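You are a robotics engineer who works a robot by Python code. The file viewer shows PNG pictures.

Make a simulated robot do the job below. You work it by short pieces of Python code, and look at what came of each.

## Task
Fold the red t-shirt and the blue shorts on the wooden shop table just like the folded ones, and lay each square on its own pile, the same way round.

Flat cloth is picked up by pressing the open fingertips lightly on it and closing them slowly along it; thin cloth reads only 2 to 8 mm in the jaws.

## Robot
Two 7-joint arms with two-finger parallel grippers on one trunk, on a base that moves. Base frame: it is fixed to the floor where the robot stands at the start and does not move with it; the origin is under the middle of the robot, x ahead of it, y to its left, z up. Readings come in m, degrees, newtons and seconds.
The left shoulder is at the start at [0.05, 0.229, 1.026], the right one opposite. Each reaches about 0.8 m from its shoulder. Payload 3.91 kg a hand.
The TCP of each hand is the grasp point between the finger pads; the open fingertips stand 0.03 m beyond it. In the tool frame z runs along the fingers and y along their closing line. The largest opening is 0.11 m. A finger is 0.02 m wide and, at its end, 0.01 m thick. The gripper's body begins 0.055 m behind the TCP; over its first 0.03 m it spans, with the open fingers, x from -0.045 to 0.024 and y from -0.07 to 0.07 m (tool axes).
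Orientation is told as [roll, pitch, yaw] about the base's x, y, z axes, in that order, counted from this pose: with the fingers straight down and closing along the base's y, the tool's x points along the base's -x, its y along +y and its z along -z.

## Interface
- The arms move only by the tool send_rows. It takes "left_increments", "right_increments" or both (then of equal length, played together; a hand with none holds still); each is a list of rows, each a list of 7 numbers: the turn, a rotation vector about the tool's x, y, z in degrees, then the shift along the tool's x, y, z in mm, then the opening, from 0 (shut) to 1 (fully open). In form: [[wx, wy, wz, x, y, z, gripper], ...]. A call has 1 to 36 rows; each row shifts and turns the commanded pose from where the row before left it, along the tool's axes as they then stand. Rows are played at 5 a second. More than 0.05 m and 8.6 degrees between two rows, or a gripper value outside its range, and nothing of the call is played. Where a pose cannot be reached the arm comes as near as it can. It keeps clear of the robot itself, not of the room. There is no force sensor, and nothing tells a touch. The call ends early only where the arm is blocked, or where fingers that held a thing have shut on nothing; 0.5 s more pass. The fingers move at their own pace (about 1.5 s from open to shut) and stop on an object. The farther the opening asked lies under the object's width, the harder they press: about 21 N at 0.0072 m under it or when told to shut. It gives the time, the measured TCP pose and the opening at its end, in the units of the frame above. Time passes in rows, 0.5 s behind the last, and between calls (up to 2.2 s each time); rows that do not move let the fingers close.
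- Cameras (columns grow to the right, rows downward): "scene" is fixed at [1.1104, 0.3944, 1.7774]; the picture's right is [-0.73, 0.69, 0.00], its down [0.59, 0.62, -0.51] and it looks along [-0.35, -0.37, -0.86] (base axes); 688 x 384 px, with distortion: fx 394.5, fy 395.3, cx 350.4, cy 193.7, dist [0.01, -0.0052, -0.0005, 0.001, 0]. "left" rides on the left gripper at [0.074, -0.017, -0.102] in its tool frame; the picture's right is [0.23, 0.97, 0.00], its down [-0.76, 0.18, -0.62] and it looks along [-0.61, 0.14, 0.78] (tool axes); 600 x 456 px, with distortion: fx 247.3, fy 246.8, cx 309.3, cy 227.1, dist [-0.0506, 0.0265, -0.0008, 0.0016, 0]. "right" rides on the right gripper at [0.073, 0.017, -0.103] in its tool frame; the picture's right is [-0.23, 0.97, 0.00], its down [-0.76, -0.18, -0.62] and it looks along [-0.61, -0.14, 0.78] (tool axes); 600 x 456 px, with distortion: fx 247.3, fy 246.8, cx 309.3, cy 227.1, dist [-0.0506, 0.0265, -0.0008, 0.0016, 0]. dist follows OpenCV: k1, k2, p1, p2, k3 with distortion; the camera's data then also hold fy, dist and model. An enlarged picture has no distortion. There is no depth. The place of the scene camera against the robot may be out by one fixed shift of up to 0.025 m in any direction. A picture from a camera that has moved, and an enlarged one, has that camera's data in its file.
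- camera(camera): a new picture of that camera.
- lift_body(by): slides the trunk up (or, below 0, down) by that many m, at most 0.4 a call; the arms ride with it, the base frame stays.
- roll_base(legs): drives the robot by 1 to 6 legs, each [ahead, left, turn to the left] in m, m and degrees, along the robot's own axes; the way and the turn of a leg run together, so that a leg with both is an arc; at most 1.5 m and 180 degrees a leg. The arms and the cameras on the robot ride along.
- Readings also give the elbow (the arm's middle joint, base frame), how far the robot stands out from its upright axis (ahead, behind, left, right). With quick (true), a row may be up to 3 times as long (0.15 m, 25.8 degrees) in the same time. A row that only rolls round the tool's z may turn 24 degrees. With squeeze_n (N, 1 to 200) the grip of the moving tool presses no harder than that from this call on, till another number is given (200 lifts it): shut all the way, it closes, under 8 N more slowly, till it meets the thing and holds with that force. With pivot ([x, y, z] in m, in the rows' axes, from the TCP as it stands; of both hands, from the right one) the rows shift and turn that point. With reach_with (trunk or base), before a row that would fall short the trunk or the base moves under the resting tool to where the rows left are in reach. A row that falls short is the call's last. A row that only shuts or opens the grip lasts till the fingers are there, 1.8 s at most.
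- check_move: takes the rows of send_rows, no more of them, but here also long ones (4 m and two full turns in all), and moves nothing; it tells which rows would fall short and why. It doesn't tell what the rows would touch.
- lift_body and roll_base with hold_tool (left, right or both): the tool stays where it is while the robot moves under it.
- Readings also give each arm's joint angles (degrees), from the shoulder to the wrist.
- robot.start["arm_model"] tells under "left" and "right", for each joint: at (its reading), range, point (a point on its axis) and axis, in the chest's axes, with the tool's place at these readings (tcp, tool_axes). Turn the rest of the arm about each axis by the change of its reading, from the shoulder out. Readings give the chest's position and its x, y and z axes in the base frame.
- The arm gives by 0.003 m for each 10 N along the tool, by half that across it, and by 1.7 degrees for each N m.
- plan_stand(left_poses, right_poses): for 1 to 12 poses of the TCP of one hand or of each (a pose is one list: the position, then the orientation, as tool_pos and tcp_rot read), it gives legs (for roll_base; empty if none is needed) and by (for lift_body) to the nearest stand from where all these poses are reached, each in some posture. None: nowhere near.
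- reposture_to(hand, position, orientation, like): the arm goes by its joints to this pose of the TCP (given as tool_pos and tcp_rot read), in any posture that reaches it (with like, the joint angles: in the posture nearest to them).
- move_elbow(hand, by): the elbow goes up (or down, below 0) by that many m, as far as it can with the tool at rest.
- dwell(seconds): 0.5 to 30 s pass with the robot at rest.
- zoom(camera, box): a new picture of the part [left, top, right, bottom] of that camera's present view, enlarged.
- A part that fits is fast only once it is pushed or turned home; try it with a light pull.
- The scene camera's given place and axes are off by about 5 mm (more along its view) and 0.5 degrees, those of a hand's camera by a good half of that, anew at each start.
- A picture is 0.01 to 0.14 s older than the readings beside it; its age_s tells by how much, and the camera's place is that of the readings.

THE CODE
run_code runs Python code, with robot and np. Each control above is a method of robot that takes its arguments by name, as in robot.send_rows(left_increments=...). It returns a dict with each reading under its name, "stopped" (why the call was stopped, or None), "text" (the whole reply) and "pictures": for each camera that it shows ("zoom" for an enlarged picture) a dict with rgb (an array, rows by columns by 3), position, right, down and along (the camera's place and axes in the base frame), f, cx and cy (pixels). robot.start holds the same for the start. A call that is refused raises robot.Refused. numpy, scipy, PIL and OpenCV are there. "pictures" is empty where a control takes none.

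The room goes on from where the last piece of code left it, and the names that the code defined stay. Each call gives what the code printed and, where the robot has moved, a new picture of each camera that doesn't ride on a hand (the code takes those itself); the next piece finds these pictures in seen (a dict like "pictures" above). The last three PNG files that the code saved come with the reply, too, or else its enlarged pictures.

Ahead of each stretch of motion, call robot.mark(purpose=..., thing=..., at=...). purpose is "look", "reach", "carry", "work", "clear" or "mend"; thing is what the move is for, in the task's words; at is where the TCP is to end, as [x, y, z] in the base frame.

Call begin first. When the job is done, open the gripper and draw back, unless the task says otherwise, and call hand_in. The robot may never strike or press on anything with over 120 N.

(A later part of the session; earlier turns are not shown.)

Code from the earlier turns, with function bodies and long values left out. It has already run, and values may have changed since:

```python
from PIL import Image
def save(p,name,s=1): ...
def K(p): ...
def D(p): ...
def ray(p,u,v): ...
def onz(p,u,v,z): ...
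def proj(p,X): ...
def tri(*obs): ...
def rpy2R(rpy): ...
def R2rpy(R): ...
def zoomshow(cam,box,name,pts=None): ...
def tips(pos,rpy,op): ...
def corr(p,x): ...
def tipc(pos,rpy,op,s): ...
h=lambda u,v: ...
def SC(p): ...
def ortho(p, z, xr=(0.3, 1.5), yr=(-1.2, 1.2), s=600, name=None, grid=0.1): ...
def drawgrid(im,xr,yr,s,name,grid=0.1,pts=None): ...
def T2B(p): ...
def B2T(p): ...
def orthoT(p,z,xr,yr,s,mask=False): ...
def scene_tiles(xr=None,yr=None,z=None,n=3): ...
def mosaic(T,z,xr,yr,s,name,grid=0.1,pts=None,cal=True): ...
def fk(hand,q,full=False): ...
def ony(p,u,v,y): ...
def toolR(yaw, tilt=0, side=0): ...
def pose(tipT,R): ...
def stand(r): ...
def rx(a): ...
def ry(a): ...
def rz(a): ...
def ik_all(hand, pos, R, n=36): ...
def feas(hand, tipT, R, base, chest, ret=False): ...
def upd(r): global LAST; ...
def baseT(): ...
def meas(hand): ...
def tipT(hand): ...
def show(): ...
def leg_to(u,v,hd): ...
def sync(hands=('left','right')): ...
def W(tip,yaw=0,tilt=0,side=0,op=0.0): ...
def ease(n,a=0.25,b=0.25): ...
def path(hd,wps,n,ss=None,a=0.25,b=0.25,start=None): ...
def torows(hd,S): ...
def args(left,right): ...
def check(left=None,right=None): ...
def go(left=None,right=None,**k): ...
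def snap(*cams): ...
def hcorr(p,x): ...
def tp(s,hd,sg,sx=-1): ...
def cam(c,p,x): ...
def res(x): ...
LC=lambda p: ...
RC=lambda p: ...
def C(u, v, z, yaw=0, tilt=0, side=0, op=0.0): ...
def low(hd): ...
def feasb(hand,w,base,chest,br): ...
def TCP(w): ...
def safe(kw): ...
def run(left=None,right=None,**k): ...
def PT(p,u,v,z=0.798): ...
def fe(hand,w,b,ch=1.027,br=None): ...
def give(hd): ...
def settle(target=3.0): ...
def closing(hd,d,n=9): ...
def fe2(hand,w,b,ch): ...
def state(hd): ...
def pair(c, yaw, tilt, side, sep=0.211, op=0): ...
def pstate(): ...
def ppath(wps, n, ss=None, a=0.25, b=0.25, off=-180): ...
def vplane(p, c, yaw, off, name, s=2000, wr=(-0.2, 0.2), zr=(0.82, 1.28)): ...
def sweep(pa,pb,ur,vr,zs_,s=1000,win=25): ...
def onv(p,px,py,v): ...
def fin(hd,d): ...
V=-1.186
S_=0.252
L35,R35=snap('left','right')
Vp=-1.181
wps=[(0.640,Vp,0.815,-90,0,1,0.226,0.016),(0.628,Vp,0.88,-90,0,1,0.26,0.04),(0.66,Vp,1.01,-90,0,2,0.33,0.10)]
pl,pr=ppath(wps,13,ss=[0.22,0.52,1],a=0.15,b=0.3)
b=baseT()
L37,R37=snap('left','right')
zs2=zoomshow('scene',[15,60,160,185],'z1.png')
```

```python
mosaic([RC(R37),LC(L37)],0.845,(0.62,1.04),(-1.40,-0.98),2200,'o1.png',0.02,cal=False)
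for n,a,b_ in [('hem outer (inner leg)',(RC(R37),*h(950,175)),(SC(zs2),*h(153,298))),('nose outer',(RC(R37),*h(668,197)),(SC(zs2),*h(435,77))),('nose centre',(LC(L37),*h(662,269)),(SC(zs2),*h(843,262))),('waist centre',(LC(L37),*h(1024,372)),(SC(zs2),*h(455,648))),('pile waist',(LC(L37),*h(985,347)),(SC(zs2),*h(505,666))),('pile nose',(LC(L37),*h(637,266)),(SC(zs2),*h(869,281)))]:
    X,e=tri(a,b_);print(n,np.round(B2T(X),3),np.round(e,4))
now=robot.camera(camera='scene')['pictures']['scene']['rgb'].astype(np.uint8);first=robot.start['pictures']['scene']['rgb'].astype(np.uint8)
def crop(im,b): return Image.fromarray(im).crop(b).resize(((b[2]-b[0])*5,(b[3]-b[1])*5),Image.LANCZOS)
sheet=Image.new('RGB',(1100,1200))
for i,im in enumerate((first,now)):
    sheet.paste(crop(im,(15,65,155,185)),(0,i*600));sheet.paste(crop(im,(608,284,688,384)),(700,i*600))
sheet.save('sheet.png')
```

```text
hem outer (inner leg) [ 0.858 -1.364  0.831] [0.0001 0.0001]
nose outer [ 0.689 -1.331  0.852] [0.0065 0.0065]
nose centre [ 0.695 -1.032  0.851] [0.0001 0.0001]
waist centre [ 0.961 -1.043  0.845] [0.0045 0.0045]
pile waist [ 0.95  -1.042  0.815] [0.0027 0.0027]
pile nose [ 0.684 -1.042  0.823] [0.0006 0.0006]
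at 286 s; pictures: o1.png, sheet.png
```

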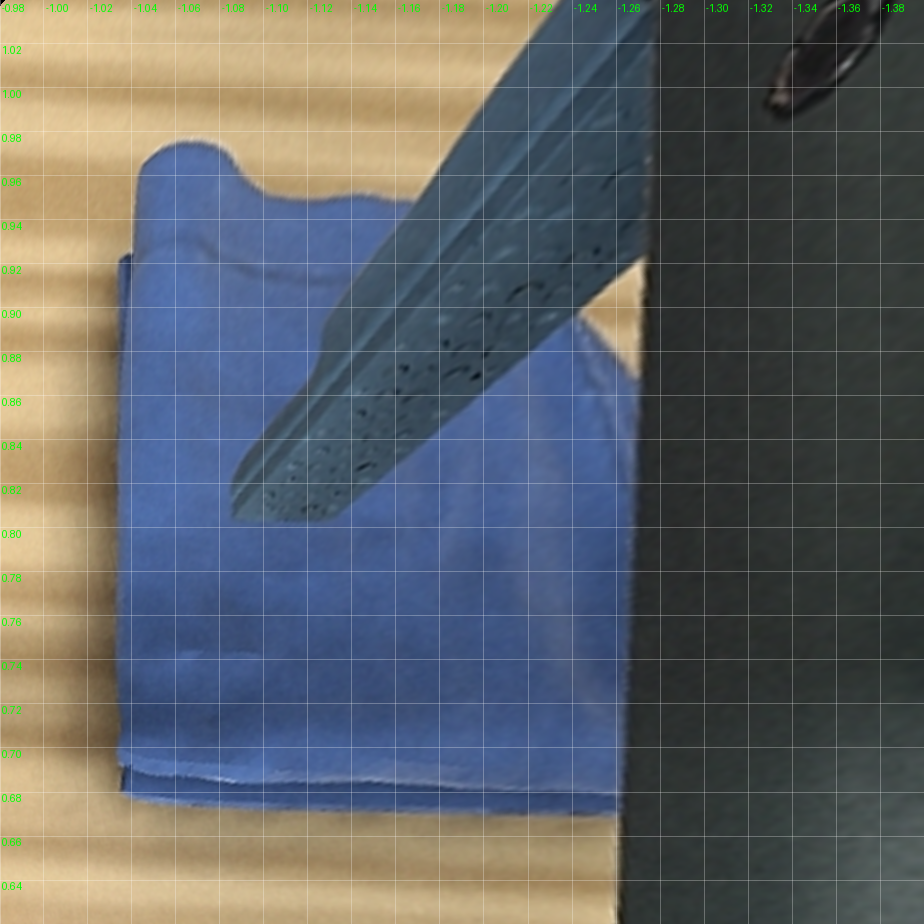

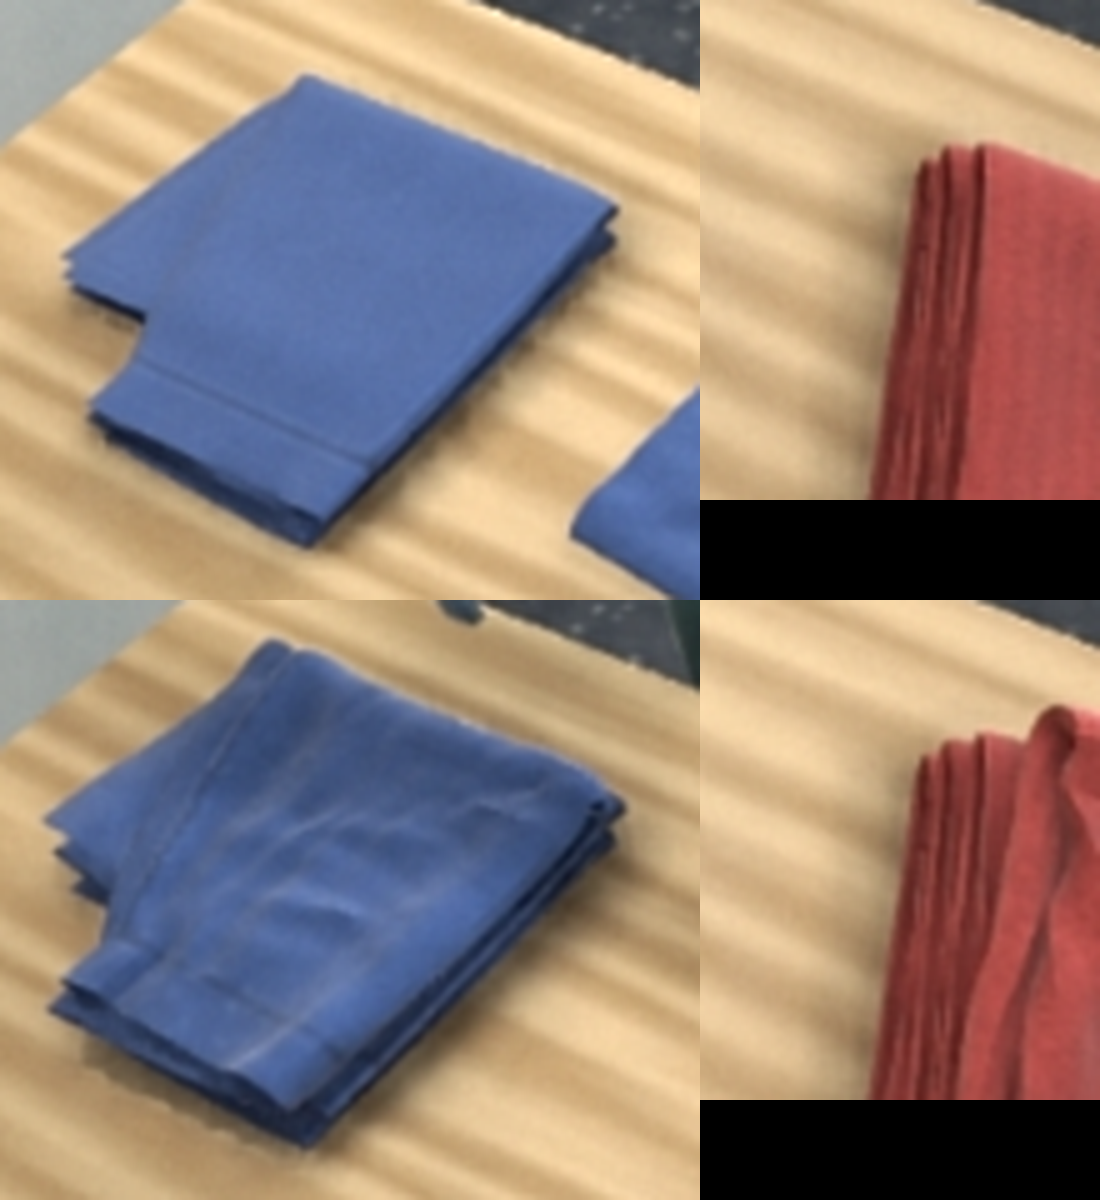

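```python
Sx=robot.camera(camera='scene')['pictures']['scene']
for n,(x,y) in {'scale':(183,50),'scale corner':(214,42),'leg':(365,58),'leg2':(403,4)}.items(): print(n,PT(SC(Sx),2*x,2*y,0.0))
print(baseT())
```

```text
scale [-0.2796 -1.9972 -0.    ]
scale corner [-0.435 -1.857  0.   ]
leg [-0.7281 -0.8635  0.    ]
leg2 [-1.3682 -0.8513  0.    ]
[ 0.32509355 -1.17118333 -0.05905041]
at 286 s; pictures: none, as the robot has not moved
```

```python
robot.mark(purpose='clear',thing='blue shorts',at=[float(x) for x in TCP(W([0.48,-1.016,1.008],-90))])
upd(robot.roll_base(legs=[[-0.18,0,0]]));sync();show()
zs2=zoomshow('scene',[15,60,160,185],'z1.png')
zs3=zoomshow('scene',[598,294,688,384],'z2.png')
```

```text
t 287.9 stopped None base [ 0.146 -1.175 -0.059] chest [0.5382, -1.0546, 1.203] out [0.4, 0.3, 0.51, 0.52]
  left tip [ 0.479  -1.0164  1.0081] yaw/tilt/side [-90.   -0.2   2. ] open 0.1004 q [97.6, 49.3, -92.8, 130.9, 93.7, -88.9, -8.7] el [ 0.41 -0.72  1.23]
  right tip [ 0.4789 -1.3476  1.013 ] yaw/tilt/side [-90.2  -0.1   2.1] open 0.1001 q [117.0, 50.2, -112.9, 131.9, -80.3, 77.2, -12.3] el [ 0.39 -1.63  1.29]
at 288 s; pictures: scene, z1.png, z2.png
```

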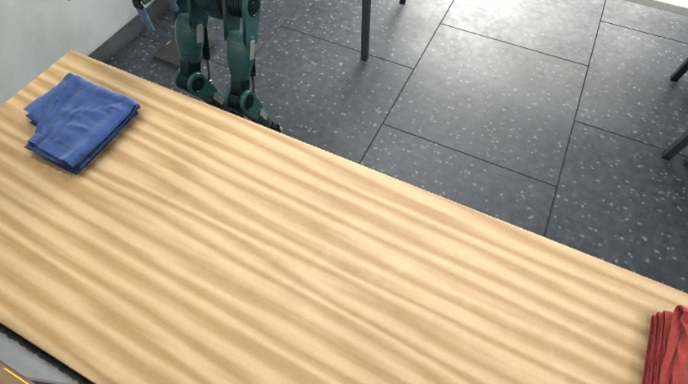

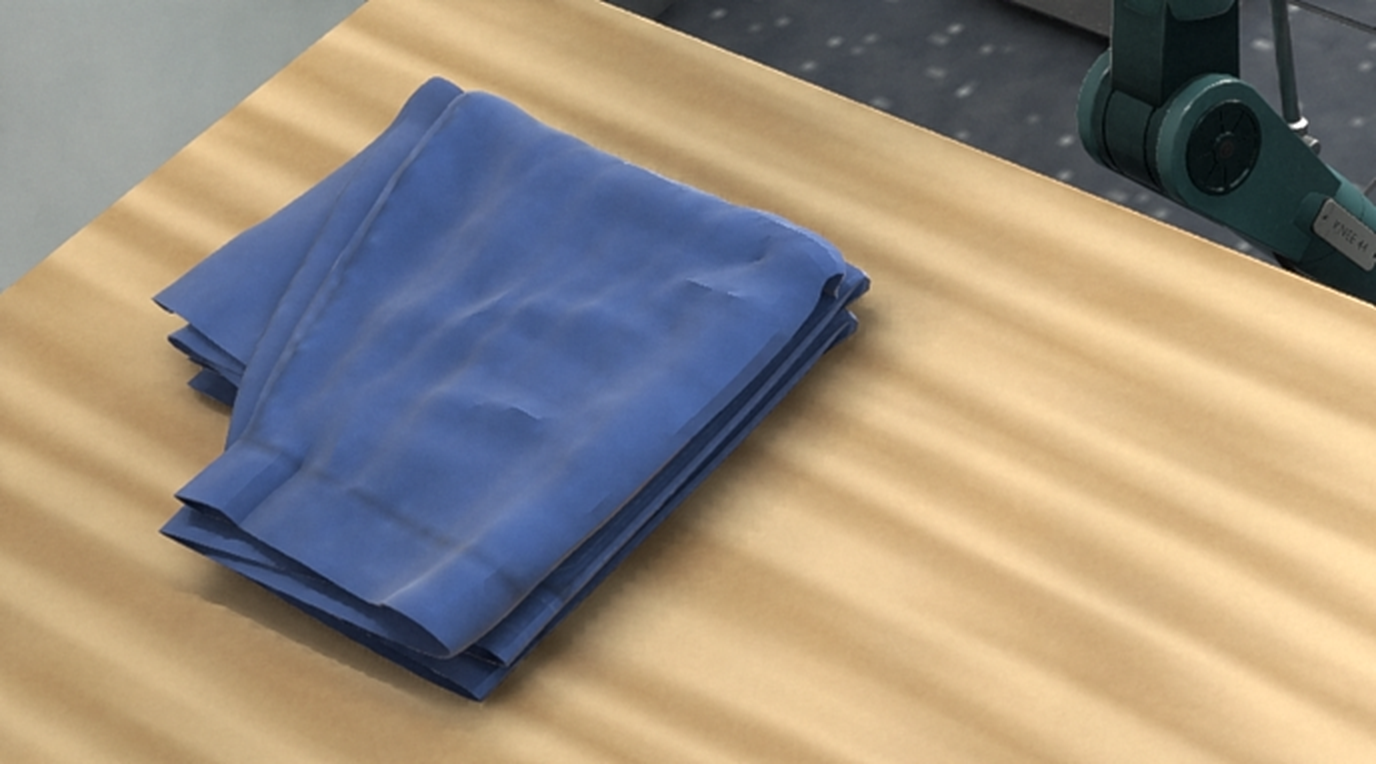

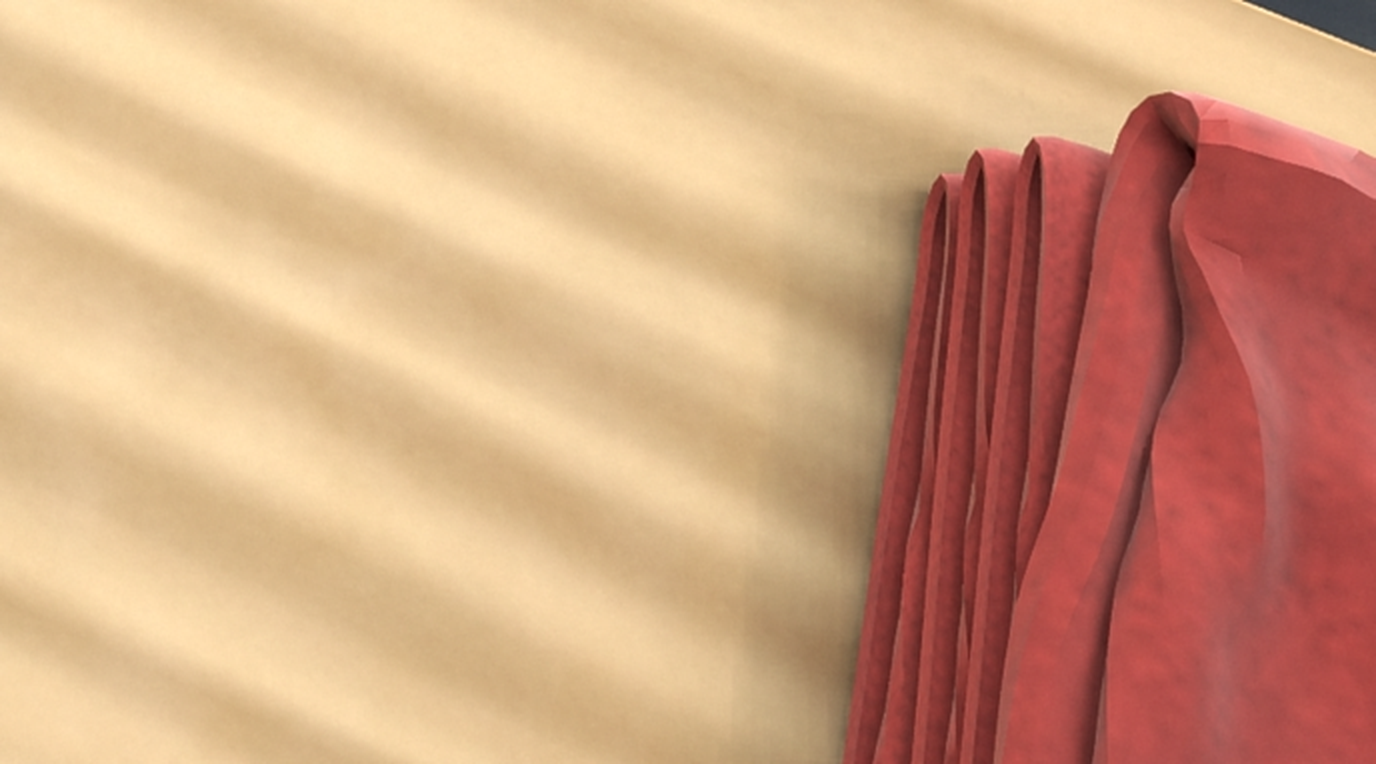

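Request:
hand_in()

```text
Handed in.
```

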